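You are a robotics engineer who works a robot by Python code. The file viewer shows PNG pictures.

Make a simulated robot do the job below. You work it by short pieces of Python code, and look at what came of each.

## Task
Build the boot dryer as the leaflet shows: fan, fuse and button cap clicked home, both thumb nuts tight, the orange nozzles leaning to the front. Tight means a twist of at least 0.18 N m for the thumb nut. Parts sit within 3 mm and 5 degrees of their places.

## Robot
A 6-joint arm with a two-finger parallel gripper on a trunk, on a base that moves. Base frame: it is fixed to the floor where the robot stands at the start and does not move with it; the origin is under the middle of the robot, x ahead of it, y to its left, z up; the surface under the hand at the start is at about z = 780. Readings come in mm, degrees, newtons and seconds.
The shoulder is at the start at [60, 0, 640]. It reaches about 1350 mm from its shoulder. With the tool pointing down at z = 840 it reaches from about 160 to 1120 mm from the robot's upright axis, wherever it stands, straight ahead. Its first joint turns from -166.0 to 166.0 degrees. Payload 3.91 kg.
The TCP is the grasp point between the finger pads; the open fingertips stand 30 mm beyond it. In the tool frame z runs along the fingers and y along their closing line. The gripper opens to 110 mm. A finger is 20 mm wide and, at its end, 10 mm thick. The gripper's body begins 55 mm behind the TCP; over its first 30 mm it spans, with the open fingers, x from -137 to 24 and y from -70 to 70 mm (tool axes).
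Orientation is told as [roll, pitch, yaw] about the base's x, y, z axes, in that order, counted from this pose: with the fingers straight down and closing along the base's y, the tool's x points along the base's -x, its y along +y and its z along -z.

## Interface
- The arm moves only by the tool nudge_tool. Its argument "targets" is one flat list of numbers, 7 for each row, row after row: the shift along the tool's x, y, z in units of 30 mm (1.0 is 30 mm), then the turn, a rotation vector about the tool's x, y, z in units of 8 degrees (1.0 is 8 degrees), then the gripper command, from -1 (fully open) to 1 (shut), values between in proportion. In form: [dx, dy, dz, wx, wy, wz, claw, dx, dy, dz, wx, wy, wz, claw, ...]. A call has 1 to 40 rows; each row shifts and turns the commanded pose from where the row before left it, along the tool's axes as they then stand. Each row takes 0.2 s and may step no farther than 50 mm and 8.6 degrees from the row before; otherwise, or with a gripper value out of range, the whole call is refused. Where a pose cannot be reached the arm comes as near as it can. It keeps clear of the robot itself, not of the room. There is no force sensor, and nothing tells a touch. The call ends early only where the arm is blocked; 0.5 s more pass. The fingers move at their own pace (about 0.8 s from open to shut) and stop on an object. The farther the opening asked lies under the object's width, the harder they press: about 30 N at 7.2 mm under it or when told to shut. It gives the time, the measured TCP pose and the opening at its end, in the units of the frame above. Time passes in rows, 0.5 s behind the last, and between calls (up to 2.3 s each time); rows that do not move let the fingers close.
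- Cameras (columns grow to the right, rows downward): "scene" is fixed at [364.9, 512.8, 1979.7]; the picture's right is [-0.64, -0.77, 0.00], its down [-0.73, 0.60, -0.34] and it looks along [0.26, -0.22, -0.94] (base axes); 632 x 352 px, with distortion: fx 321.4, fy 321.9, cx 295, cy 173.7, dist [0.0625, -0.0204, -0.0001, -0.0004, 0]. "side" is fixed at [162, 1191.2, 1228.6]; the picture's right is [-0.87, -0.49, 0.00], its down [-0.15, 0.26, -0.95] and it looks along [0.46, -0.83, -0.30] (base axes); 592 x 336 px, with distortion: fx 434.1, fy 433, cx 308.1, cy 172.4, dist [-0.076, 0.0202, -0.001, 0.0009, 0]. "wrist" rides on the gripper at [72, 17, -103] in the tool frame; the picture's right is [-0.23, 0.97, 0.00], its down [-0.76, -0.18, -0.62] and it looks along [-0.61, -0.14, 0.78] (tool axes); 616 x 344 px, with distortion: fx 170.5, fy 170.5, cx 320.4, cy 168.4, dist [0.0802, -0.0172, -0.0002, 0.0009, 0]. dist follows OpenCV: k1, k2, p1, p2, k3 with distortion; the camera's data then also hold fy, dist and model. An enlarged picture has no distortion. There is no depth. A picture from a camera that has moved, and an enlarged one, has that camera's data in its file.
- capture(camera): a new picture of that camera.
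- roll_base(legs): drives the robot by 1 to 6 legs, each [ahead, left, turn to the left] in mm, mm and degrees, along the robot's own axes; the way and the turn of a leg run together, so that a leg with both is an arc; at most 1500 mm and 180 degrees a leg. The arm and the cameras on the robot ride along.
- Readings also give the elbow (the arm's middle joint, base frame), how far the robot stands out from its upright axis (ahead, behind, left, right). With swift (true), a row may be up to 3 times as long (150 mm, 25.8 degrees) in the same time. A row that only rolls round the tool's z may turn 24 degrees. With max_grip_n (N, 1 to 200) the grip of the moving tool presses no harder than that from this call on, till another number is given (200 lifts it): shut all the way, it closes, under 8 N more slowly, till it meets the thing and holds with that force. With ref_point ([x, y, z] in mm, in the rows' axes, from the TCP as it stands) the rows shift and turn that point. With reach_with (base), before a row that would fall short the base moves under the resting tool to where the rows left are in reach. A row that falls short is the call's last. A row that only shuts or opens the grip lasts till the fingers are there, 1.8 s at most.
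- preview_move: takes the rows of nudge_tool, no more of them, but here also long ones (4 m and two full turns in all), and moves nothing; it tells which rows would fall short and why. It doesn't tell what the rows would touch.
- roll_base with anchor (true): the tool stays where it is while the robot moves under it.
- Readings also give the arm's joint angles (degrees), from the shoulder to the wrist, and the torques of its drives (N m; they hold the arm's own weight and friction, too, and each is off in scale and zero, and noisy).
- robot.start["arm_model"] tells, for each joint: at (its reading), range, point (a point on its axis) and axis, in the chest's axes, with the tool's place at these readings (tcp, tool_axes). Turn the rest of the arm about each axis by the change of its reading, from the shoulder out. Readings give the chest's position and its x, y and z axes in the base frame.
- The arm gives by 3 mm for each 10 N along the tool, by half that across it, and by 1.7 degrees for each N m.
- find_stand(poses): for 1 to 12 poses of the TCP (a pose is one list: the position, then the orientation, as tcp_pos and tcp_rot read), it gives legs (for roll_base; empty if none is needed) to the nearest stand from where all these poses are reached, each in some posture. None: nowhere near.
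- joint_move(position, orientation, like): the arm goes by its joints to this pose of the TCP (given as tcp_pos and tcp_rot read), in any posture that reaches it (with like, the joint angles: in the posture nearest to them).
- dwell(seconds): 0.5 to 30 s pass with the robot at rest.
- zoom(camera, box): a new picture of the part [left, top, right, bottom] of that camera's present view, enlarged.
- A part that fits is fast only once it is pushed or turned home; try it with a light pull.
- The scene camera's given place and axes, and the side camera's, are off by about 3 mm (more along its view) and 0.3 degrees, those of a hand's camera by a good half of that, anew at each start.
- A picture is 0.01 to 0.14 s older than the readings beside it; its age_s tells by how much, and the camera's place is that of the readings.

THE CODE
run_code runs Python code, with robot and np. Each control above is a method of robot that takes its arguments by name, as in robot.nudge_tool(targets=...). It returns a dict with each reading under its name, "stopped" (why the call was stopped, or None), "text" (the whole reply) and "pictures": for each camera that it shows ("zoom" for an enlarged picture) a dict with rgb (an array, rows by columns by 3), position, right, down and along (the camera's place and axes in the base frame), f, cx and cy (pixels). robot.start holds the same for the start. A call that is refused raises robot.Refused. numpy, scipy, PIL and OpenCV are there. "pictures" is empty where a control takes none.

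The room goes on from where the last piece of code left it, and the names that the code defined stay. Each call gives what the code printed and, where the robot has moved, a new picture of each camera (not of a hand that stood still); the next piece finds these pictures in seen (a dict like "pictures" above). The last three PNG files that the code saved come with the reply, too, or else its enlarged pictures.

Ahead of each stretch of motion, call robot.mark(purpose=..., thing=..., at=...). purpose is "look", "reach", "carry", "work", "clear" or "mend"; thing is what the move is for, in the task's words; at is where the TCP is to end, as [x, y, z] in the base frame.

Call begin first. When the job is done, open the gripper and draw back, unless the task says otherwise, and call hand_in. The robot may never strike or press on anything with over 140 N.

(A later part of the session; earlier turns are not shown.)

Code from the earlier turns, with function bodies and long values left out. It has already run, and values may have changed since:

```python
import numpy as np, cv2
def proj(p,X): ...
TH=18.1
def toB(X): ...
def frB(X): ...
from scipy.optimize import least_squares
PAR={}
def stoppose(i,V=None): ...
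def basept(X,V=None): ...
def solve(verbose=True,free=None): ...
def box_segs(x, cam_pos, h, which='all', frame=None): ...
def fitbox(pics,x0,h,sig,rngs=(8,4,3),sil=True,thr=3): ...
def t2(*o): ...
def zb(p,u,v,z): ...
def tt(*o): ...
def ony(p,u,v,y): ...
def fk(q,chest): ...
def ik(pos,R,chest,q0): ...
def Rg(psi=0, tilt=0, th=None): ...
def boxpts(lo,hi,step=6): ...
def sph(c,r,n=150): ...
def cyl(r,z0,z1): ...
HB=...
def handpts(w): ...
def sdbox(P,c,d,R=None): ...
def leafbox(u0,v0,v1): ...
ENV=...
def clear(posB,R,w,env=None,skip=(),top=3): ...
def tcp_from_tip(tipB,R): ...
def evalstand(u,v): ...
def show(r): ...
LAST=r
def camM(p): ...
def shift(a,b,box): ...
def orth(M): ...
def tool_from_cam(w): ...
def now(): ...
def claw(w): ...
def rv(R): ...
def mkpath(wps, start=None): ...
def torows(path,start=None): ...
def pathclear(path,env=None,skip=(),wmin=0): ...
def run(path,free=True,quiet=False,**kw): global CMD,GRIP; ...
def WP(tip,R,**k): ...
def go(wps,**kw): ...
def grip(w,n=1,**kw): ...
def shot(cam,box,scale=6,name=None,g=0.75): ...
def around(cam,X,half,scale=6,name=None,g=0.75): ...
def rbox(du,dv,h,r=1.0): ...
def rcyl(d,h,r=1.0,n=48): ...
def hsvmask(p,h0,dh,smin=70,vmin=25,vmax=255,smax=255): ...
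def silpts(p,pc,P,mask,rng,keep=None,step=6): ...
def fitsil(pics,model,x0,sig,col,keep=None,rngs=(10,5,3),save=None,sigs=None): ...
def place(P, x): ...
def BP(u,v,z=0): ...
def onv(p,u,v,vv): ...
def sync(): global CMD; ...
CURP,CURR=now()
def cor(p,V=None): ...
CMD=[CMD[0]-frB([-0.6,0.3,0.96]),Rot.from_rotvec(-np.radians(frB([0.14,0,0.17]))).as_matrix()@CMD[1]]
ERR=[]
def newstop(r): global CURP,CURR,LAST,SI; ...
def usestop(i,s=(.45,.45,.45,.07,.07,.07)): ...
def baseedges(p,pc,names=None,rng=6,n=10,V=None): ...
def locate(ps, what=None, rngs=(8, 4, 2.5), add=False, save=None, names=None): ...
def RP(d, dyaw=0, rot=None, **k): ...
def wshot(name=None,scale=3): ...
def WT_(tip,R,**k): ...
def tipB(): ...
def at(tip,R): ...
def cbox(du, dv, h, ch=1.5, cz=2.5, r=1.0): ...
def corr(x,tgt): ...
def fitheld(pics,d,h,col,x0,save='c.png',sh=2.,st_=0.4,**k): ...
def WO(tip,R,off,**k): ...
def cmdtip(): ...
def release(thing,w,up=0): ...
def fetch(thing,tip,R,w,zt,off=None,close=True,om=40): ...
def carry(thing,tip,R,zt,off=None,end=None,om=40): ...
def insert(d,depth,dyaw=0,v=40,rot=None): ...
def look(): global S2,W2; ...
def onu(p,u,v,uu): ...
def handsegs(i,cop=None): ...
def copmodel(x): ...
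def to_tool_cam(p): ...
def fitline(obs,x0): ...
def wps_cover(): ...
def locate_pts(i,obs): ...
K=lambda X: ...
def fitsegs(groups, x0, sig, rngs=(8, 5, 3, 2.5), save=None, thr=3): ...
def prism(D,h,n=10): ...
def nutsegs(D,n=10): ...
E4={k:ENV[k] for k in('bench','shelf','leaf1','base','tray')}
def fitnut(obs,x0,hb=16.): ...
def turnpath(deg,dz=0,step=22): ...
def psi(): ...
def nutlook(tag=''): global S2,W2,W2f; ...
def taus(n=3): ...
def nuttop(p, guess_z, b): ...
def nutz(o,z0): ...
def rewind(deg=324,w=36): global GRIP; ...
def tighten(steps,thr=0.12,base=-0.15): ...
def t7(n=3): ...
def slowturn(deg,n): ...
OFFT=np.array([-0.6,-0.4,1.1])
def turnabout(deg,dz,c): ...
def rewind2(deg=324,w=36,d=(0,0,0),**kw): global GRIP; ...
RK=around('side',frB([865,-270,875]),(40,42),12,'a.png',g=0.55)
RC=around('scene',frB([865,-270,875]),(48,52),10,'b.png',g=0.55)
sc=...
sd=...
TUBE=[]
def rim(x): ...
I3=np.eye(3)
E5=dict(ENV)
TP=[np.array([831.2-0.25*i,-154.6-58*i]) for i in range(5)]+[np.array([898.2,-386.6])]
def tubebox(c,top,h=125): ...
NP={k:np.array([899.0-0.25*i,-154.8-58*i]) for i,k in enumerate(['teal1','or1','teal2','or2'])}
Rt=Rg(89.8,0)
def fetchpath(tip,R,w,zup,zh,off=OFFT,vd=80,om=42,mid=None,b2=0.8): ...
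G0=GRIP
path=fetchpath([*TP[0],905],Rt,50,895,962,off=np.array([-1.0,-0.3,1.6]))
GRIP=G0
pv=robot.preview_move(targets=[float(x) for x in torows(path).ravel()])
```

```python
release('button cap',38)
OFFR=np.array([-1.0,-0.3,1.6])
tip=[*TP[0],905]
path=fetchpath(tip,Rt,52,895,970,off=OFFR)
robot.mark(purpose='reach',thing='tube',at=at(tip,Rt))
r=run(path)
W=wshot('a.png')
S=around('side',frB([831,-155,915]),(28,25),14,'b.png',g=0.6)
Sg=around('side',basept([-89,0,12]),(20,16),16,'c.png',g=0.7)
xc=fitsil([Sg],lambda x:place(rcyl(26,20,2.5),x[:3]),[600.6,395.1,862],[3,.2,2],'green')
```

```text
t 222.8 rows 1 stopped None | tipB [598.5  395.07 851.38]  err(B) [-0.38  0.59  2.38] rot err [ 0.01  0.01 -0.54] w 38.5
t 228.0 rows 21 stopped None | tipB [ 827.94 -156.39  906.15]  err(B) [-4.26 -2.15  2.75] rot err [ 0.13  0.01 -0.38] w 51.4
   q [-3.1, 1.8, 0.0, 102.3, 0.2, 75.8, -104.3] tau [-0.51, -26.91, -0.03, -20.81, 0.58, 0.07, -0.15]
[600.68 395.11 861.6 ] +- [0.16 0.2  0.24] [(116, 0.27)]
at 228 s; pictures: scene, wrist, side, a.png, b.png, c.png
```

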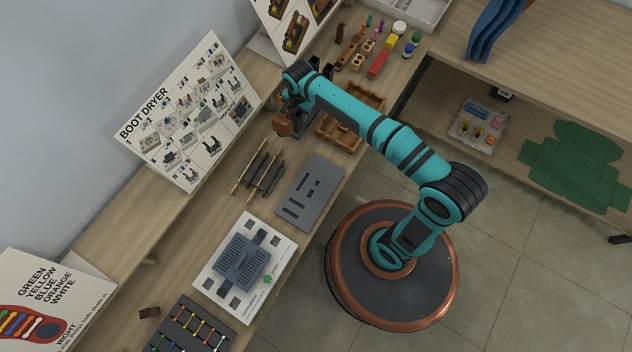

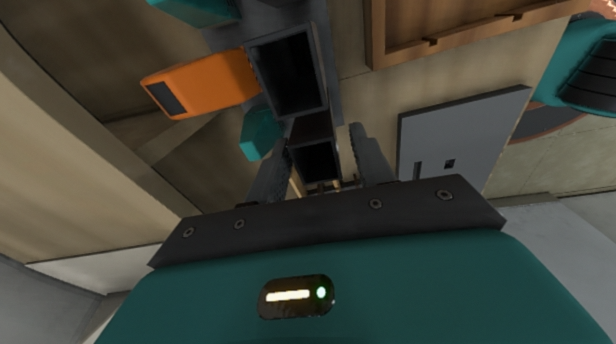

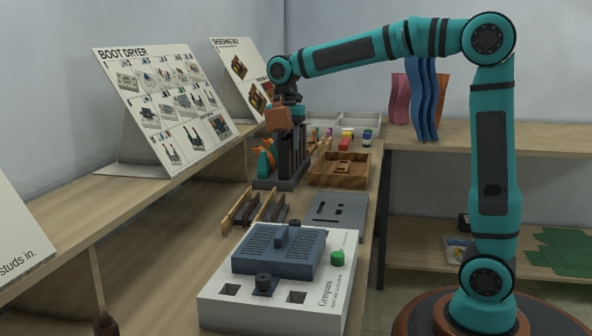

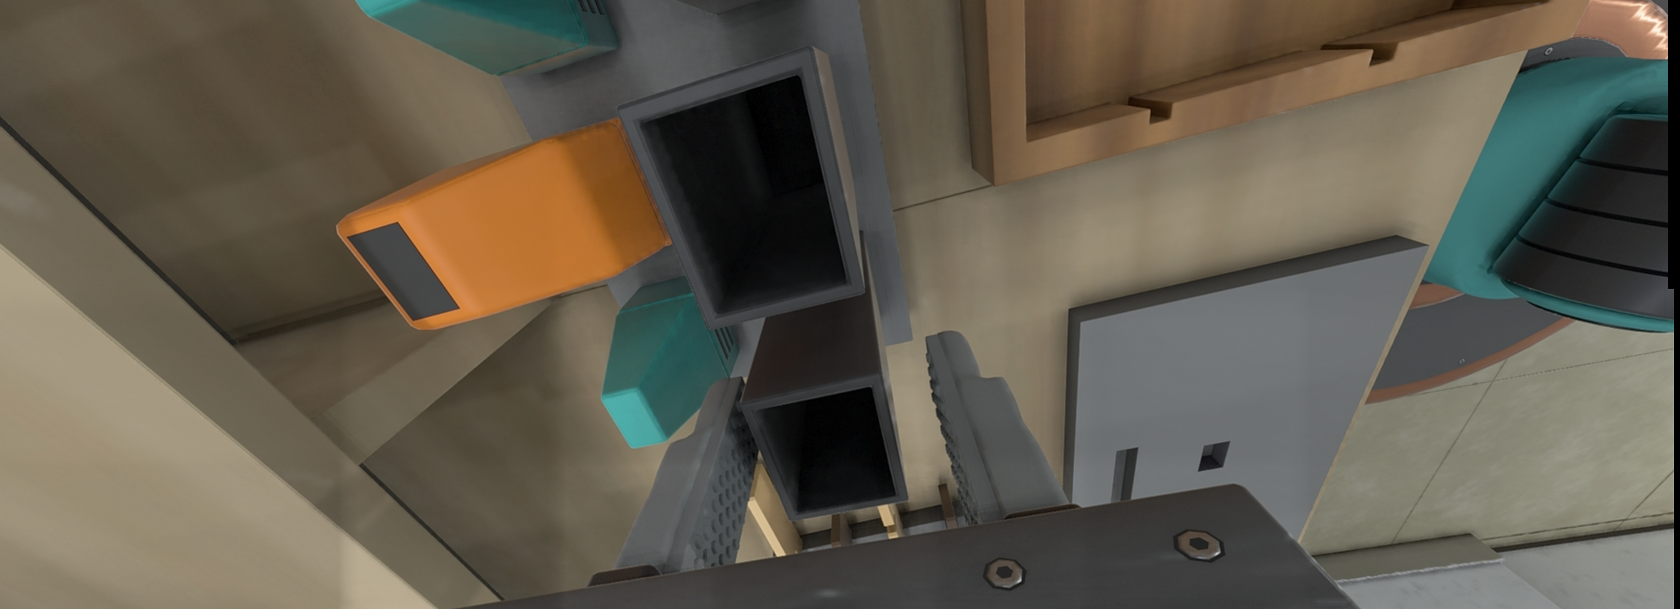

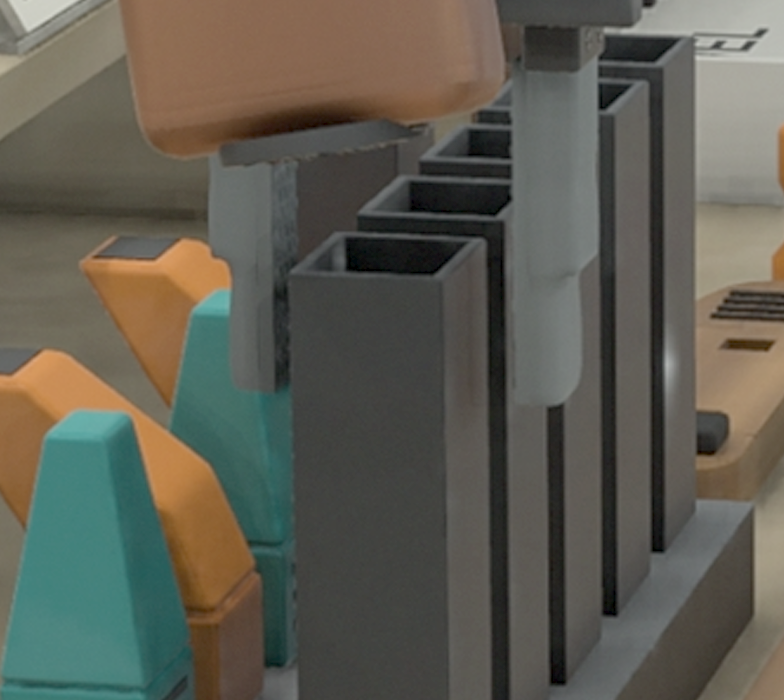

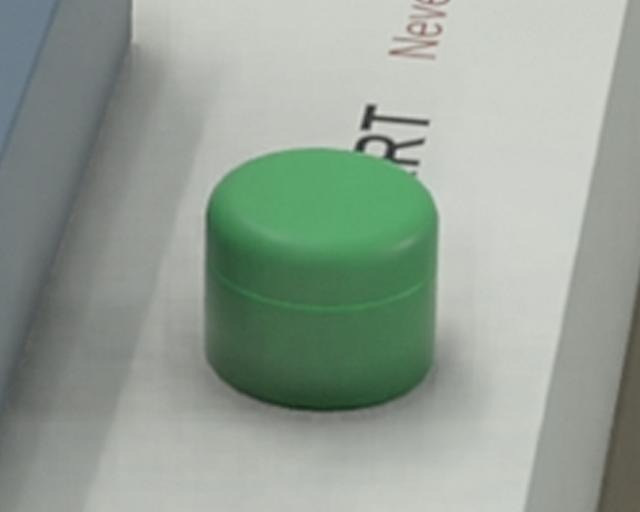

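```python
print(LAST['text'])
p1,R1=now();print(toB(p1+30*R1[:,2]),toB(p1-CMD[0]))
W2=wshot();print(shift(W,W2,[900,0,1600,500]))
print(np.array(ERR[-24:]).round(1))
Wt=around('wrist',CURP+5*CURR[:,2],(55,50),8,'a.png',g=0.45)
```

```text
time_s: 228.0
tcp_pos: [836.5, 109.4, 936.2]
tcp_rot: [0.0, -0.1, 107.5]
width: 51.4
joint angles: [-3.1, 1.8, 0.0, 102.3, 0.2, 75.8, -104.3]
joint torques: [-0.51, -26.91, -0.03, -20.81, 0.58, 0.07, -0.15]
elbow: [290.0, 77.5, 1231.5]
joints allow a turn about the tool's z of: [270.0, -60.0]
robot x, y, heading: [168.2, 78.2, 0.3]
stands out: [730.0, 305.0, 305.0, 305.0]
chest position: [228.6, 75.2, 639.7]
chest axes: [[1.0, 0.0014, -0.0031], [-0.0014, 1.0, -0.0001], [0.0031, 0.0001, 1.0]]
[ 826.8 -156.9  906.1] [-5.4 -2.7  2.7]
[ 0.  -0.1]
[[71.  -1.2 -1.3  1.9 -0.2  0.2  0. ]
 [72.  -0.3  0.   2.3 -0.2 -0.1 -0.1]
 [73.  -1.8 -0.3  4.3 -0.1 -0.1 -0.2]
 [74.  -1.2  0.1  4.7  0.1 -0.1  0. ]
 [75.  -1.  -0.7  2.7 -0.   0.   0.1]
 [76.  -0.2  0.1  3.1  0.1 -0.1 -0.1]
 [77.  -1.2  0.4  2.9 -0.1 -0.  -0.3]
 [78.  -0.2  0.2  3.1 -0.1 -0.2 -0.1]
 [79.  -0.9 -0.4  1.7  0.2 -0.  -0.1]
 [80.  -1.3 -1.1  1.4 -0.  -0.  -0.4]
 [81.  -1.7 -1.4  2.5 -0.1 -0.1 -0.1]
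 [82.  -0.6 -1.7  2.3 -0.2  0.2 -0.3]
 [83.  -1.7 -0.9  2.   0.1  0.1  0.1]
 [84.  -1.1 -0.2  1.   0.1  0.2  0.2]
 [85.  -0.5 -0.4  1.3  0.1  0.2  0.6]
 [86.  -0.3 -0.6  1.5  0.   0.3 -0.5]
 [87.  -2.2 -0.4  2.  -0.2 -0.2 -0.1]
 [88.  -2.3 -0.9  2.5 -0.2 -0.2 -0.1]
 [89.   0.7  0.3  2.4 -0.2 -0.1 -0.1]
 [90.   0.1  0.7  1.7 -0.2 -0.1 -0.1]
 [91.  -0.7  0.3 10.3  0.2 -0.2 -0.2]
 [92.  -0.7  0.4  0.5  0.1 -0.1 -0.1]
 [93.  -0.4  0.6  2.4  0.   0.  -0.5]
 [94.  -4.3 -2.2  2.7  0.1  0.  -0.4]]
at 228 s; pictures: a.png
```

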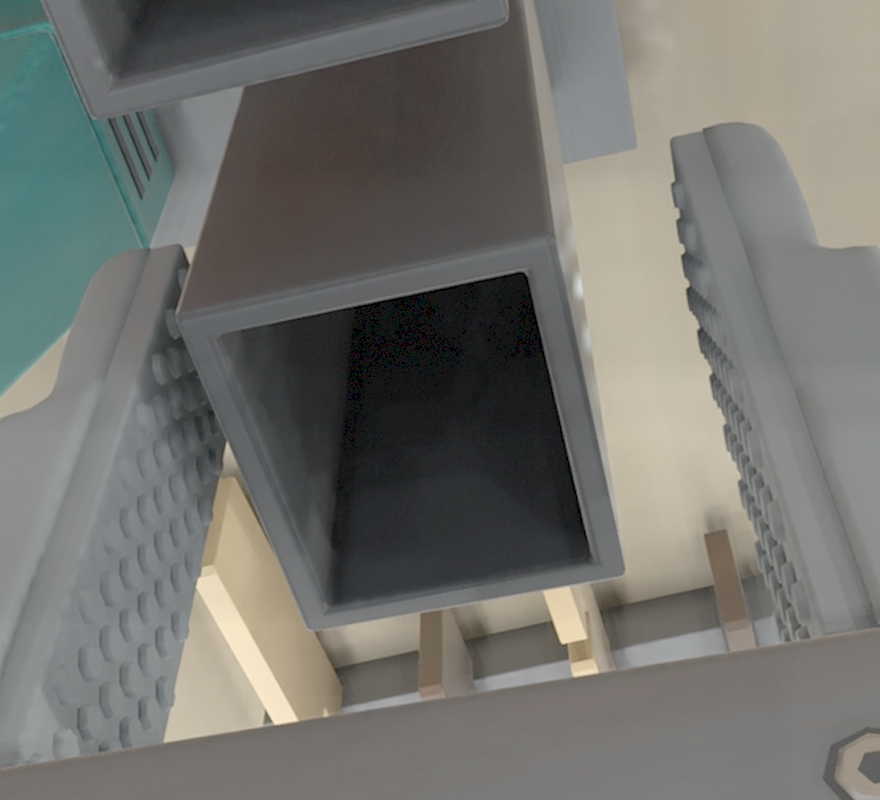

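```python
obs=[(309,631),(178,313),(555,235),(625,575)]
s=least_squares(lambda x:np.r_[(proj(cor(Wt),rim(x))-obs).ravel(),(x[4]-33)/0.1,(x[5]-39)/0.5],[831,-154,936,0,33,39])
tp,R=stoppose(SI)
with np.printoptions(precision=2): print(s.x,s.fun,'\n tip',toB(tp+30*R[:,2]),'rim in tool',R.T@(frB(s.x[:3])-tp))
obs2=[(712,331),(618,106),(815,44),(863,294)]
s2=least_squares(lambda x:np.r_[(proj(cor(W),rim(x))-obs2).ravel(),(x[4]-33)/0.1,(x[5]-39)/0.5],[831,-212,936,0,33,39])
with np.printoptions(precision=2): print(s2.x,s2.fun)
s3=least_squares(lambda x:np.r_[(proj(cor(Wt),rim(x[:6]))-obs).ravel()/2,(proj(cor(W),rim(np.r_[x[6:8],x[2:6]]))-obs2).ravel(),(x[1]-x[7]-58)/0.3],[831,-154,936,0,33,39,831,-212])
with np.printoptions(precision=2): print(s3.x,s3.fun)
```

```text
[ 830.39 -154.92  937.06   -0.45   33.     39.05] [ 0.06 -0.94 -0.11  0.46 -0.03 -0.36  0.11  0.8  -0.02  0.1 ] 
 tip [ 827.94 -156.39  906.15] rim in tool [-1.56 -2.43 -0.91]
[ 830.07 -211.92  936.59   -0.42   32.98   39.48] [-0.89 -0.86 -0.05 -0.62 -1.14  1.04  2.4   0.23 -0.23  0.96]
[ 830.7  -153.75  935.5    -0.44   33.37   39.85  830.29 -211.75] [ 0.54 -0.08  0.16 -0.18 -0.47 -0.49 -0.14  0.91 -1.1  -1.   -0.12 -0.53 -0.94  1.16  2.43  0.08 -0.  ]
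at 228 s; pictures: none, as the robot has not moved
```

```python
def nudge_close(d,**kw):
    p=CMD[0]+frB(d);R=CMD[1];w=GRIP
    return run([(p,R,w),(p,R,0),(p,R,0)],**kw)
r=nudge_close([2.6,1.9,0])
OFFR=np.array([-3.6,-2.2,2.6])
Wt=around('wrist',CURP+5*CURR[:,2],(55,50),8,'a.png',g=0.45)
def rimsegs(du=33.2,dv=39.2):
    c=np.array([[du/2,dv/2,0],[du/2,-dv/2,0],[-du/2,-dv/2,0],[-du/2,dv/2,0]]);return [(c[i],c[(i+1)%4]) for i in range(4)]
```

```text
t 228.9 rows 3 stopped None | tipB [ 831.74 -153.86  905.78]  err(B) [-2.93 -1.54  2.38] rot err [ 0.15  0.24 -0.52] w 33.7
   q [-3.4, 2.1, 0.0, 101.9, 0.1, 76.1, -103.9] tau [-1.02, -27.25, 1.33, -20.7, 0.66, 0.28, -0.2]
at 229 s; pictures: scene, wrist, side, a.png
```

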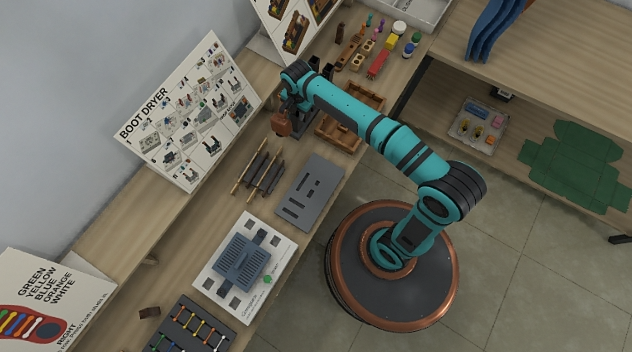

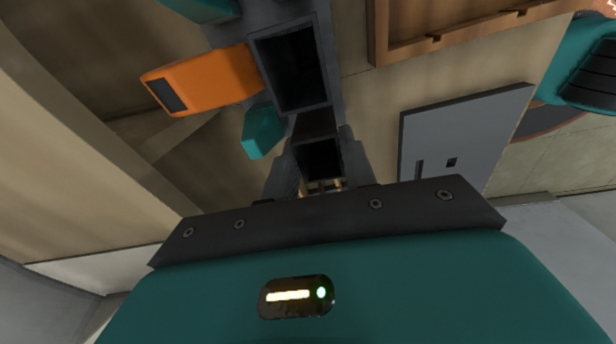

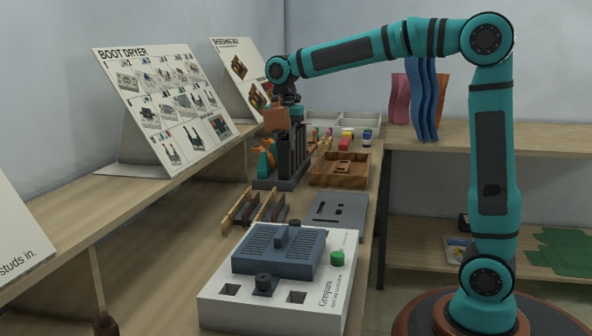

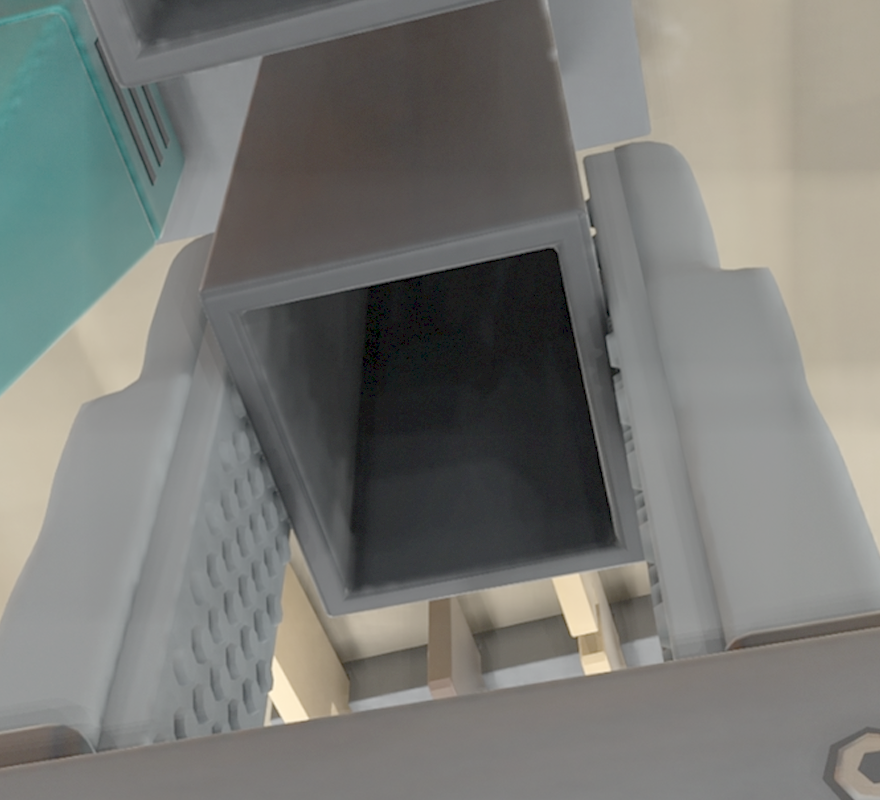

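```python
def boxpts(dx,dy,z0,z1,n=5,m=9):
    return np.array([[x,y,z] for x in np.linspace(-dx/2,dx/2,n) for y in np.linspace(-dy/2,dy/2,n) for z in np.linspace(z0,z1,m) if abs(x)==dx/2 or abs(y)==dy/2 or z in(z0,z1)])
TUBEH=np.vstack([boxpts(39,33.4,0,125),boxpts(34,28,125,150,m=3)])
def heldclear(path,pts,env,skip=()):
    HB['held']=pts
    try: return pathclear(path,env,skip,wmin=33)
    finally: del HB['held']
def carrypath(tip,R,zup,zh,off,vup=110,om=42,mid=None,vd=90,slow=28):
    t=cmdtip()
    wps=[WP([t[0],t[1],t[2]+slow],CMD[1],v=60,b=1),WP([t[0],t[1],zup],CMD[1],v=vup,b=1)]
    if mid: wps+=mid
    wps+=[WO([tip[0],tip[1],zh],R,off,v=240,b=0.8,om=om),WO(tip,R,off,v=vd)]
    return mkpath(wps)
del E5['t1']
byaw=PAR['base'][0][3]-TH
Rp=Rg(90+byaw+0.2,0)
tip=[*BP(70,118)[:2],968]
OFFL=np.array([-0.6,-0.2,2.5])
path=carrypath(tip,Rp,1000,1020,OFFL)
print(len(path),heldclear(path[5:],TUBEH,E5))
print(np.array([np.r_[toB(p+30*R[:,2]),w] for p,R,w in path]).round(0))
```

```text
Traceback (most recent call last):
  File "code119", line 7, in heldclear
    try: return pathclear(path,env,skip,wmin=33)
                ~~~~~~~~~^^^^^^^^^^^^^^^^^^^^^^^
  File "code20", line 59, in pathclear
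    for d,h,e in clear(toB(p),R,max(w,wmin),env,skip,top=4):
                 ~~~~~^^^^^^^^^^^^^^^^^^^^^^^^^^^^^^^^^^^^^
  File "code15", line 48, in clear
    for hn,H in handpts(w).items():
                ~~~~~~~^^^
  File "code15", line 34, in handpts
    f+=[boxpts([-10,w/2,5],[10,w/2+10,30],4)*[1,s,1],boxpts([-11,w/2,-55],[11,w/2+17,5],5)*[1,s,1]]
        ~~~~~~^^^^^^^^^^^^^^^^^^^^^^^^^^^^^^
TypeError: boxpts() missing 1 required positional argument: 'z1'
at 229 s; pictures: none, as the robot has not moved
```

```python
def boxpts(lo,hi,step=8):
    ax=[np.linspace(a,b,max(2,int(np.ceil(abs(b-a)/step))+1)) for a,b in zip(lo,hi)]
    G=np.stack(np.meshgrid(*ax,indexing='ij'),-1).reshape(-1,3)
    return G[(np.isclose(G,lo)|np.isclose(G,hi)).any(1)]
TUBEH=np.vstack([boxpts([-19.5,-16.7,0],[19.5,16.7,125],8),boxpts([-17,-14,125],[17,14,150],7)])
path=carrypath(tip,Rp,1000,1020,OFFL)
print(len(path),heldclear(path[5:],TUBEH,E5))
print(np.array([np.r_[toB(p+30*R[:,2]),w] for p,R,w in path]).round(0))
```

```text
25 [(3.5, 'held', 'base'), (18.4, 'held', 'cover'), (23.8, 'held', 't2'), (25.7, 'held', 'nutL')]
[[ 835. -152.  908.    0.]
 [ 835. -152.  920.    0.]
 [ 835. -152.  933.    0.]
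 [ 835. -152.  950.    0.]
 [ 835. -152.  972.    0.]
 [ 835. -150.  992.    0.]
 [ 832. -129. 1001.    0.]
 [ 828.  -87. 1002.    0.]
 [ 822.  -40. 1003.    0.]
 [ 817.    7. 1004.    0.]
 [ 812.   55. 1005.    0.]
 [ 807.  102. 1007.    0.]
 [ 801.  149. 1008.    0.]
 [ 796.  197. 1009.    0.]
 [ 791.  244. 1010.    0.]
 [ 786.  291. 1012.    0.]
 [ 780.  339. 1013.    0.]
 [ 775.  386. 1014.    0.]
 [ 770.  433. 1015.    0.]
 [ 765.  478. 1017.    0.]
 [ 762.  505. 1017.    0.]
 [ 761.  512. 1006.    0.]
 [ 761.  512.  988.    0.]
 [ 761.  512.  972.    0.]
 [ 761.  512.  966.    0.]]
at 229 s; pictures: none, as the robot has not moved
```

```python
tip=[*BP(70,118)[:2],972]
path=carrypath(tip,Rp,1000,1020,OFFL)
robot.mark(purpose='carry',thing='tube',at=at([tip[0],tip[1],936.5],Rp))
r=run(path)
```

```text
t 235.0 rows 25 stopped None | tipB [759.94 511.15 969.44]  err(B) [-1.14 -0.93 -0.06] rot err [ 0.06  0.21 -0.5 ] w 33.7
   q [-62.4, 12.8, 0.0, 81.9, 0.2, 85.1, -45.0] tau [-0.74, -40.55, 0.12, -21.27, 0.53, 0.17, -0.22]
at 235 s; pictures: scene, wrist, side
```

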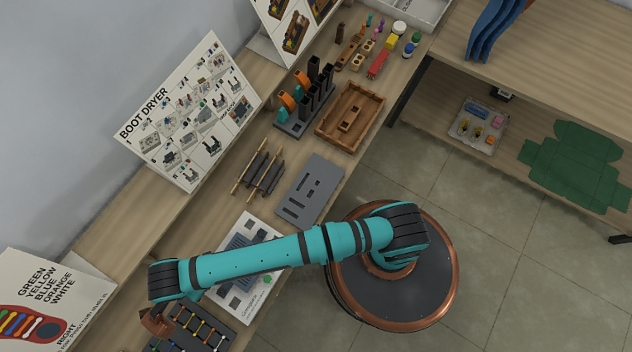

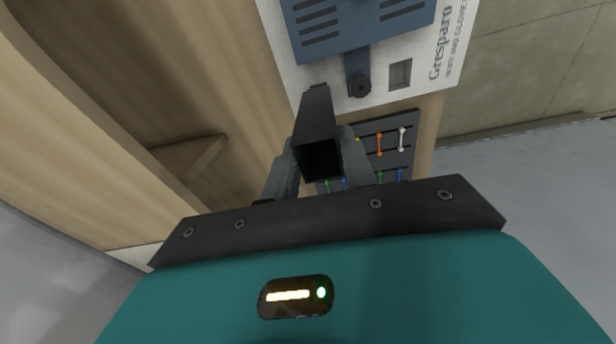

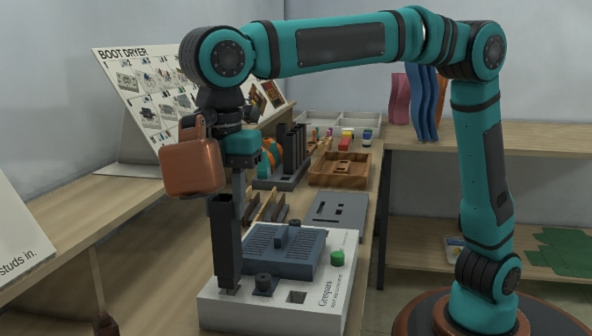

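```python
W=wshot();locate(W,save='a.png')
Wt=around('wrist',basept([70,118,20]),(35,35),12,'b.png',g=0.6)
St=around('side',basept([70,118,55]),(30,60),9,'c.png',g=0.6)
```

```text
stop96 [ 0.43 -0.04  1.58 -0.02  0.03  0.07] +- [0.29 0.31 0.26 0.09 0.09 0.08] n 83 med 0.15
  seen tip [760.32 510.98 971.02]  minus cmd [-0.87 -1.08  1.52] [ 0.05  0.24 -0.43]
at 235 s; pictures: a.png, b.png, c.png
```

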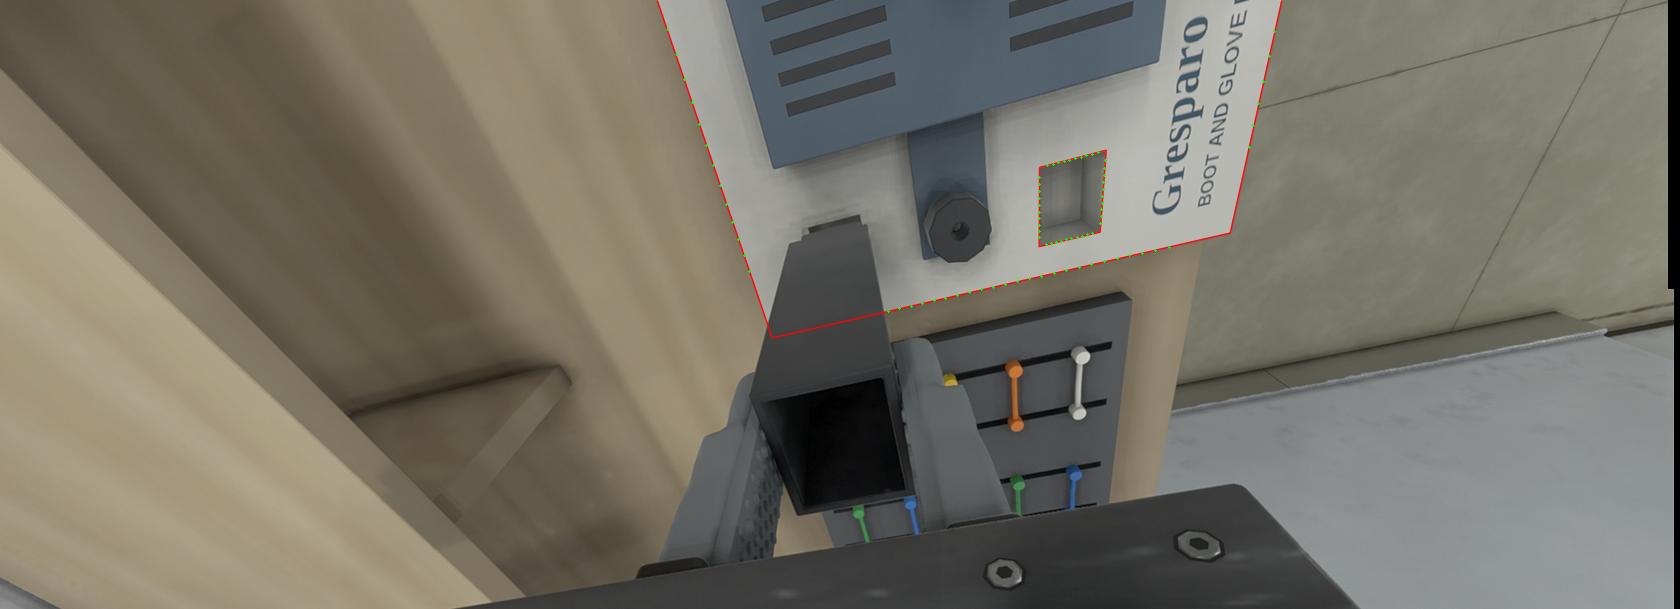

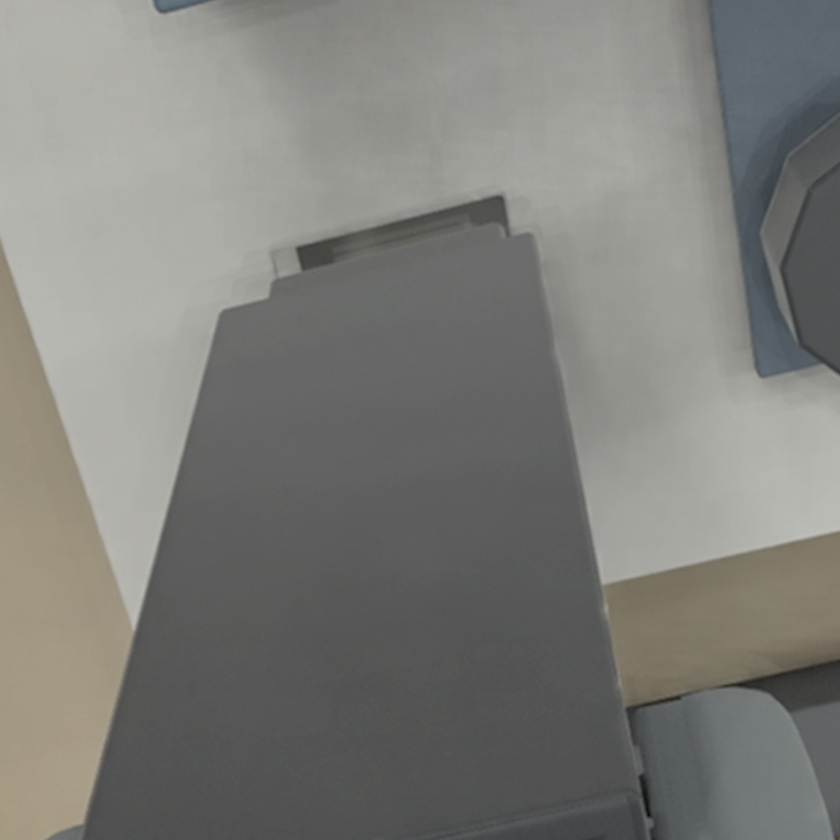

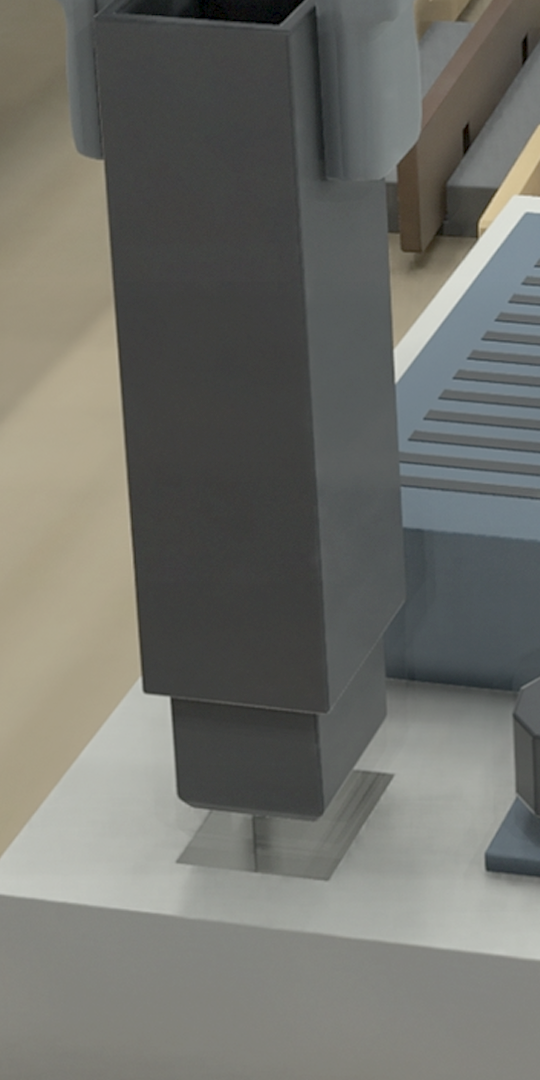

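```python
def tubeP(d):
    du,dv,h,su,sv,sl=d
    P={}
    for nm,(a,b) in dict(BL=(1,1),BR=(1,-1),FR=(-1,-1),FL=(-1,1)).items():
        P['t'+nm]=[a*du/2,b*dv/2,h];P['s'+nm]=[a*du/2,b*dv/2,0];P['p'+nm]=[a*su/2,b*sv/2,-sl];P['q'+nm]=[a*su/2,b*sv/2,-4]
    return {k:np.array(v,float) for k,v in P.items()}
obs=[(St,'sBL',(143,692)),(St,'sFL',(329,712)),(St,'sFR',(405,600)),(St,'tBL',(101,17)),(St,'tFL',(291,31)),(St,'pBL',(178,800)),(St,'pFL',(323,812)),(St,'pFR',(387,714)),
 (Wt,'sBR',(219,310)),(Wt,'sFR',(537,233)),(Wt,'pBR',(273,281)),(Wt,'pFR',(502,223)),(W,'tBR',(751,398)),(W,'tFR',(893,369)),(W,'tFL',(914,497)),(W,'tBL',(796,515))]
def res(x):
    P=tubeP(x[6:]);return np.concatenate([(proj(cor(p),place(P[k][None],x[:6]))[0]-uv)/(1 if p is W else 2) for p,k,uv in obs])
s=least_squares(res,[760,512,877,0,0,0,33,39,125,27,33,22])
with np.printoptions(precision=2): print(s.x,'\n',s.fun)
print(BP(70,118))
print('socket seen side',[zb(St,*p,842).round(1) for p in [(176,862),(329,880),(394,773)]],'wrist',[zb(Wt,*p,842).round(1) for p in [(273,251),(503,195)]])
```

```text
[760.63 511.13 876.34  -0.88  -0.33  -0.09  33.23  38.37 125.04  26.67  31.67  22.24] 
 [ 1.07 -0.12 -0.58  0.42  0.09 -0.1  -3.75 -0.88 -2.08 -0.14  0.54 -2.16  0.35  0.56  0.15  1.1   1.84  0.54 -1.69  0.77 -0.21 -0.83 -0.3  -0.14
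 -0.55 -0.16  0.78 -0.74  2.72 -2.11  0.58  0.54]
[760.6 511.9 842. ]
socket seen side [array([774.8, 528.8, 842. ]), array([746.6, 529. , 842. ]), array([746.7, 494.6, 842. ])] wrist [array([774.3, 494.7, 842. ]), array([746.5, 495.3, 842. ])]
at 235 s; pictures: none, as the robot has not moved
```

```python
DU,DV,TH_=33.2,38.8,125.
SU,SV,SL=27.0,32.6,22.2
def tubesegs(cam):
    a,b=DU/2,DV/2;c,d=SU/2,SV/2
    if cam=='side':
        return [([a,b,3],[a,b,88]),([-a,-b,3],[-a,-b,88]),([a,b,0],[-a,b,0]),([c,d,-4],[c,d,-SL]),([-c,-d,-9],[-c,-d,-SL]),([-a,b,3],[-a,b,120]),([c-2,d-1.5,-24.6],[-c+2,d-1.5,-24.6])]
    if cam=='wrist':
        return [([a,-b,2],[a,-b,90]),([-a,-b+0.5,2],[-a,-b+0.5,85]),([c,-d,-SL],[-c,-d,-SL]),([a,b,TH_],[-a,b,TH_])]
def fittube(x0,sig=(2,2,2,.5,.5,.5),save=('a.png','b.png'),cams=('side','wrist'),rngs=(10,6,4,3)):
    global St,Wt
    g=[]
    if 'side' in cams:
        St=around('side',frB(np.array(x0[:3])+[0,0,45]),(30,62),9);g.append((St,tubesegs('side')))
    if 'wrist' in cams:
        Wt=shot('wrist',[275,65,365,190],7);g.append((Wt,tubesegs('wrist')))
    return fitsegs(g,x0,sig,rngs=rngs,save=list(save))
xt=fittube([760.6,511.1,876.3,-0.7,0,0])
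def spig(x,z=-24.6): return toB(place(np.array([[0,0,z]]),x)[0])
print('spigot end',spig(xt),'socket',BP(70,118),'byaw',byaw)
tp,R=stoppose(SI);print('shoulder in tool',R.T@(frB(xt[:3])-tp))
```

```text
[760.76 510.97 876.04  -0.51  -0.52  -0.39] +- [0.07 0.08 0.08 0.17 0.09 0.08] 
  res [-0.43  0.11  0.06 -0.07  0.12  0.08  0.01  0.26 -0.1   0.01  0.09]
spigot end [760.9 510.7 851.4] socket [760.6 511.9 842. ] byaw -0.42017742502955713
shoulder in tool [  0.1  -0.8 125. ]
at 235 s; pictures: a.png, b.png
```

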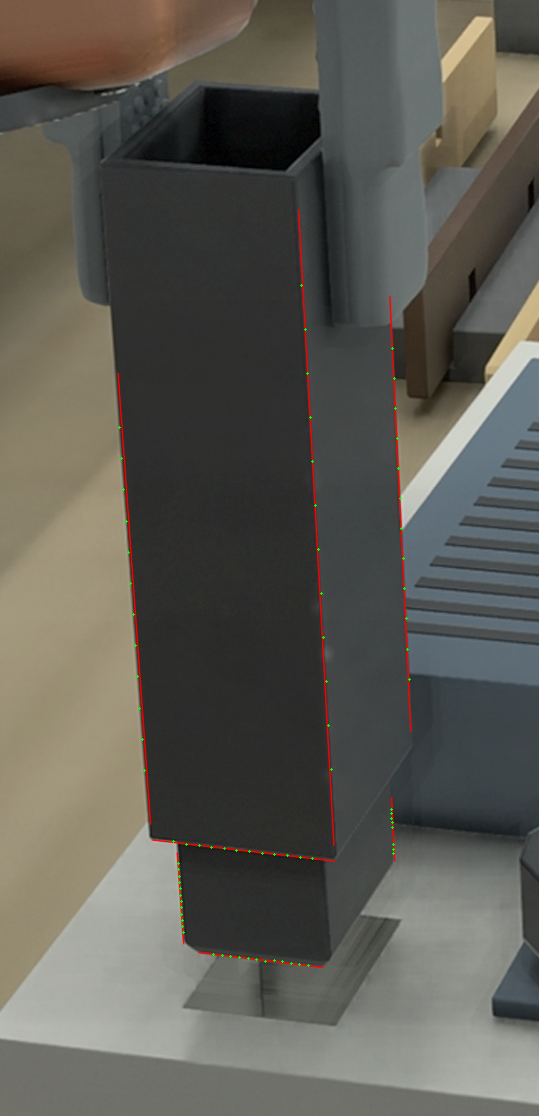

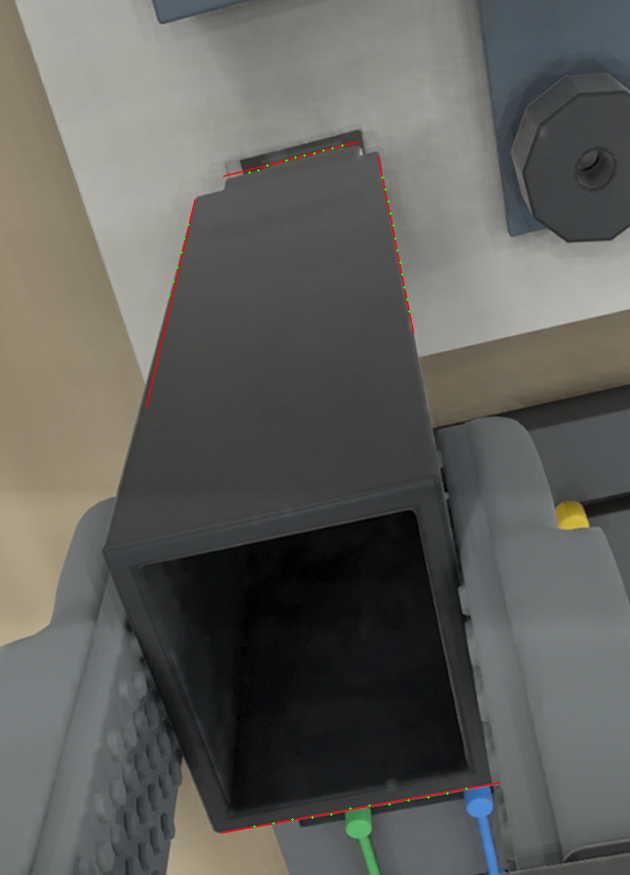

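```python
def seat(x,tgt,over=3.5,end=-24.6,k=0.7,v=45,yaw=None):
    # x: fitted pose of the part's shoulder; tgt: socket centre with its rim height
    rot=np.array([-x[4]*k,-x[5]*k,0]);dy=((byaw if yaw is None else yaw)-x[3])*k
    e=spig(x,end);tp,R=stoppose(SI);r_=e-toB(tp+30*R[:,2])
    e2=e+np.cross(np.radians(rot+[0,0,dy]),r_)
    d=np.array(tgt[:2])-e2[:2];gap=e[2]-tgt[2];depth=x[2]-tgt[2]+over
    with np.printoptions(precision=2): print('shift',d,'rot',rot,'dyaw',round(dy,2),'gap',round(gap,1),'depth',round(depth,1))
    go([RP([d[0],d[1],-max(1,gap-2.5)],dy,rot,v=25,b=1),RP([d[0],d[1],-gap-5],dy,rot,v=22,b=1),RP([d[0],d[1],-depth],dy,rot,v=v)])
seat(xt,BP(70,118),over=4)
W=wshot();locate(W)
xs=fitsegs([(around('side',frB([760,512,890]),(30,62),9),tubesegs('side')[:3]+tubesegs('side')[5:6])],[760.6,511.9,842,byaw,0,0],[2,.3,2,.3,.3,.5],save=['a.png'])
Wt=shot('wrist',[275,65,365,190],7,'b.png')
```

```text
shift [0.24 0.36] rot [0.36 0.27 0.  ] dyaw 0.06 gap 9.5 depth 38.1
t 236.9 rows 8 stopped None | tipB [761.88 509.84 936.21]  err(B) [ 0.38 -2.54  4.77] rot err [-0.08 -0.12 -0.47] w 33.7
   q [-62.3, 12.9, 0.0, 85.3, 0.3, 81.4, -45.1] tau [-0.75, -34.57, 0.26, -16.82, 0.6, 0.67, -0.18]
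stop97 [-1.16  0.23  0.95  0.02  0.11  0.  ] +- [0.24 0.27 0.23 0.09 0.09 0.08] n 81 med 0.14
  seen tip [760.8  510.44 937.15]  minus cmd [-0.63 -1.97  5.72] [-0.02 -0.02 -0.47]
[760.47 511.89 842.71  -0.44  -0.01   0.03] +- [0.21 0.3  0.26 0.18 0.29 0.19] 
  res [-0.   -0.    0.01]
at 237 s; pictures: scene, wrist, side, a.png, b.png
```

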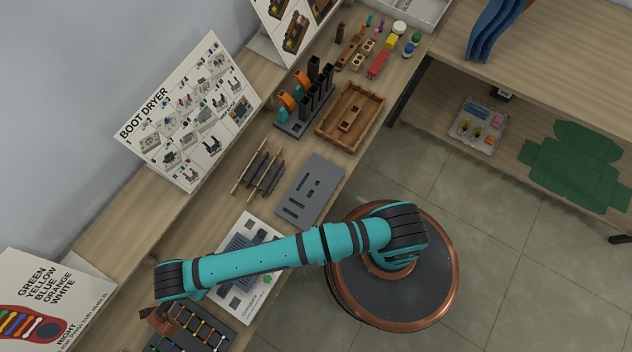

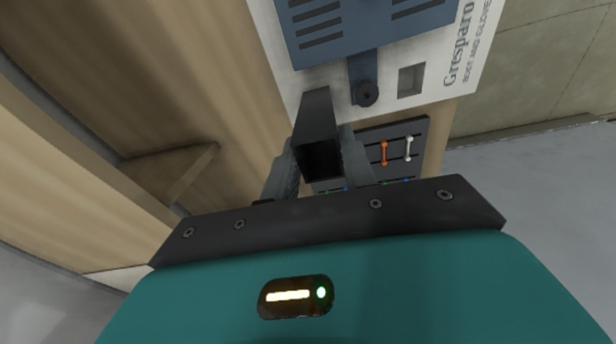

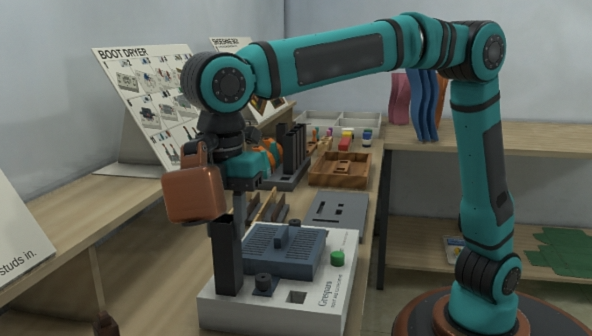

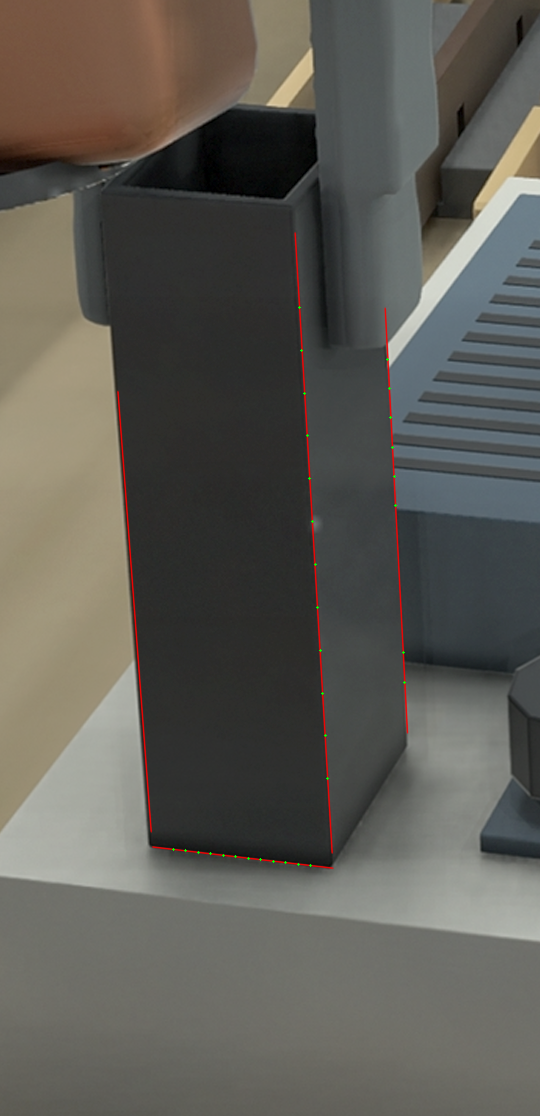

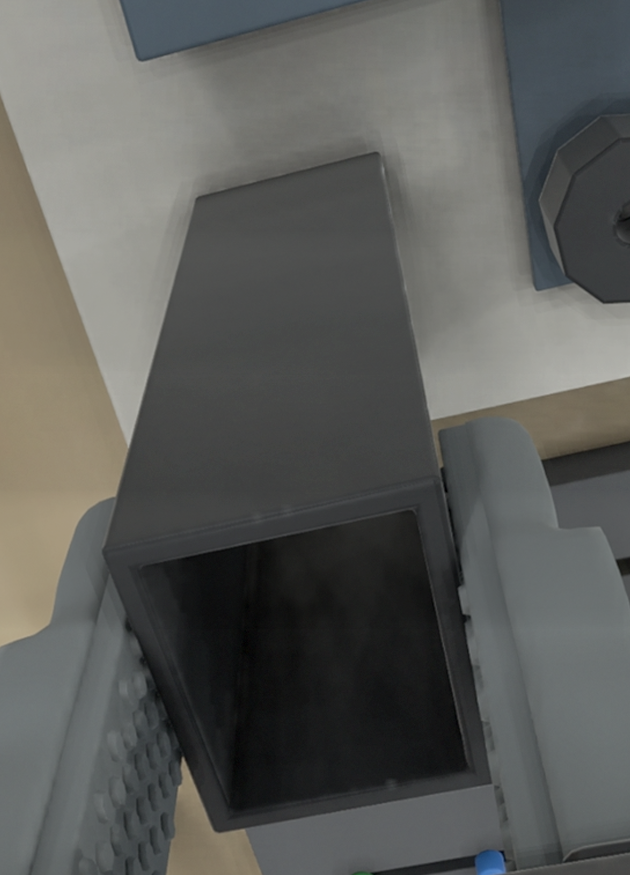

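```python
inn=np.array([zb(Wt,*p,967.1) for p in [(137,567),(415,511),(467,768),(228,812)]]);out=np.array([zb(Wt,*p,967.1) for p in [(105,550),(437,479),(491,784),(217,832)]])
print(inn.round(1),out.round(1))
release('tube',50,up=3)
E5['LR']=tubebox(BP(70,118),967)
OFFR=np.array([-3.8,-2.3,2.6])
tip=[*TP[1],905.5];Rt=Rg(90,0)
path=fetchpath(tip,Rt,52,992,972,off=OFFR)
print(pathclear(path,E5))
robot.mark(purpose='reach',thing='tube',at=at(tip,Rt))
r=run(path)
def rimfit(c,ztop,save='a.png',ins=(27.4,33.2)):
    global Wr
    Wr=around('wrist',CURP+5*CURR[:,2],(55,50),8)
    x=fitsegs([(Wr,rimsegs(*ins)+[rimsegs(DU,DV)[3]])],[c[0],c[1],ztop,0],[3,3,0.7,1],rngs=(22,10,5,3),save=[save])
    tp,R=stoppose(SI);d=x[:3]-toB(tp+30*R[:,2]);print('rim - tip',d.round(2));return d
d=rimfit(TP[1],936)
```

```text
[[774.8 493.8 967.1]
 [746.8 494.3 967.1]
 [747.2 527.8 967.1]
 [775.4 527.8 967.1]] [[777.2 491.2 967.1]
 [744.2 491.4 967.1]
 [744.9 530.9 967.1]
 [777.6 530.6 967.1]]
t 237.4 rows 2 stopped None | tipB [761.9  510.41 935.99]  err(B) [ 0.46 -1.97  1.55] rot err [-0.08 -0.02 -0.46] w 50.6
[(5.5, 'fingers', 't2'), (7.4, 'fingers', 'LR'), (16.2, 'fingers', 'or1top'), (30.3, 'fingers', 't3')]
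t 243.3 rows 25 stopped None | tipB [ 830.67 -213.29  904.75]  err(B) [-3.99 -3.03  1.85] rot err [ 0.07  0.17 -0.49] w 51.5
   q [1.8, 3.7, 0.0, 100.2, 0.1, 76.1, -109.4] tau [-0.54, -29.08, 0.74, -20.65, 0.5, 0.11, -0.2]
[ 830.58 -212.88  937.12   -0.17] +- [0.11 0.33 0.45 0.49] 
  res [-0.09  0.   -0.15]
rim - tip [-0.1  0.4 32.4]
at 243 s; pictures: scene, wrist, side, a.png
```

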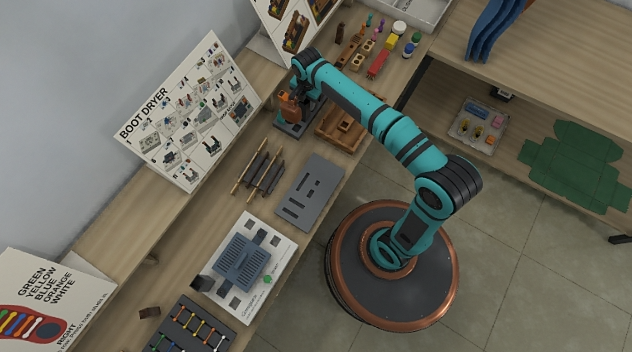

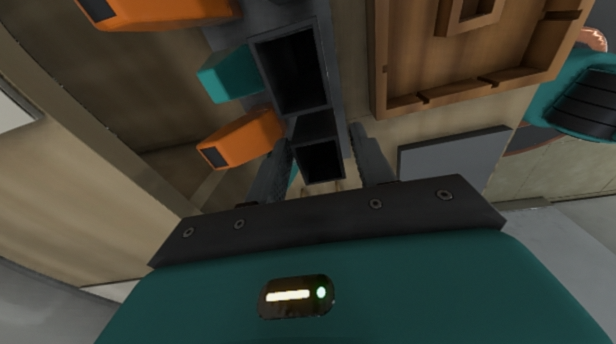

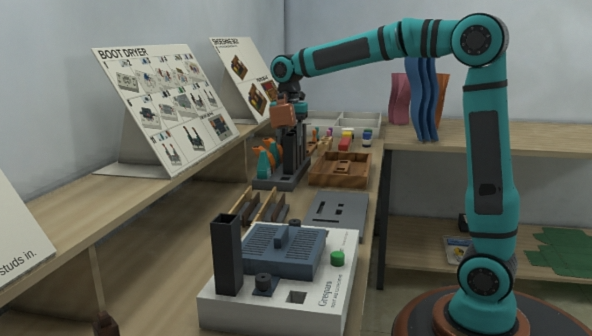

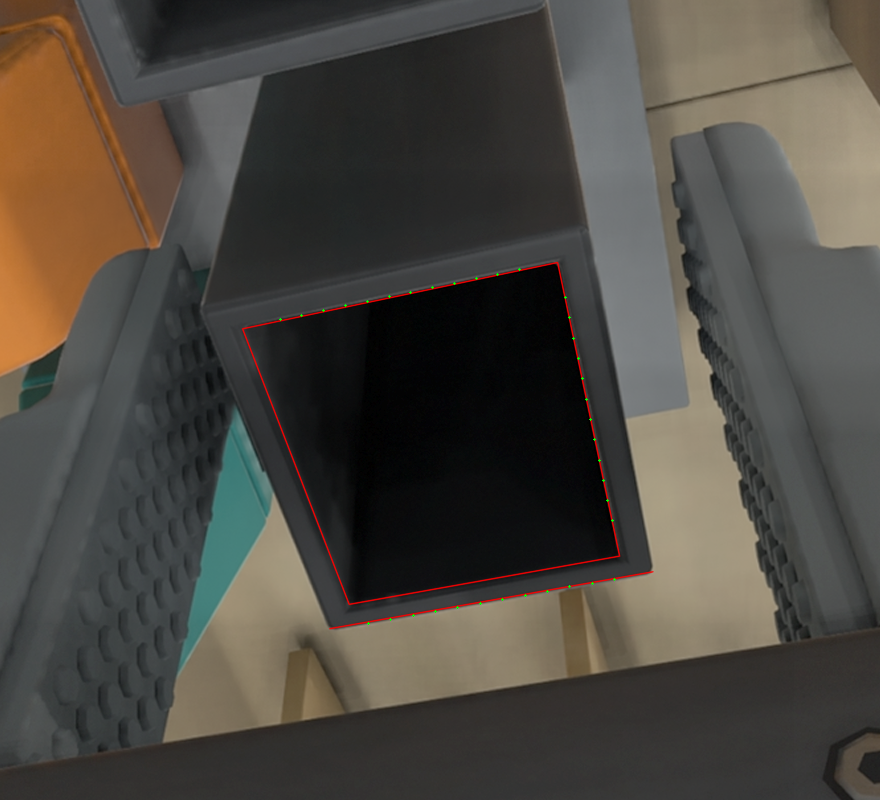

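```python
r=grip(0)
assert 31<r['width']<35
del E5['t2']
Rp=Rg(90+byaw+0.45,0);OFFL=np.array([-0.5,-0.8,1.7])
tip=[*BP(-40,118)[:2],968]
path=carrypath(tip,Rp,1010,1042,OFFL)
cl=heldclear(path[5:-3],TUBEH,E5);print(len(path),cl)
if cl[0][0]>12:
    robot.mark(purpose='carry',thing='tube',at=at([tip[0],tip[1],936],Rp))
    r=run(path)
```

```text
t 244.1 rows 1 stopped None | tipB [ 830.49 -211.9   904.02]  err(B) [-4.27 -1.5   1.12] rot err [-0.21 -0.01 -0.4 ] w 33.3
   q [1.6, 3.6, 0.0, 100.4, -0.1, 75.8, -109.2] tau [-0.06, -29.25, 0.47, -19.91, 0.5, 0.16, -0.18]
29 [(17.7, 'held', 'handle'), (21.3, 'held', 't3'), (29.0, 'held', 'nutL'), (31.3, 'held', 'or1top')]
t 251.0 rows 29 stopped None | tipB [651.83 512.27 968.14]  err(B) [ 0.79 -1.09  1.84] rot err [-0.21  0.12 -0.43] w 33.3
   q [-69.3, 5.9, 0.0, 91.0, -0.1, 83.2, -38.3] tau [-0.66, -32.44, 0.47, -21.31, 0.55, -0.11, -0.13]
at 251 s; pictures: scene, wrist, side
```

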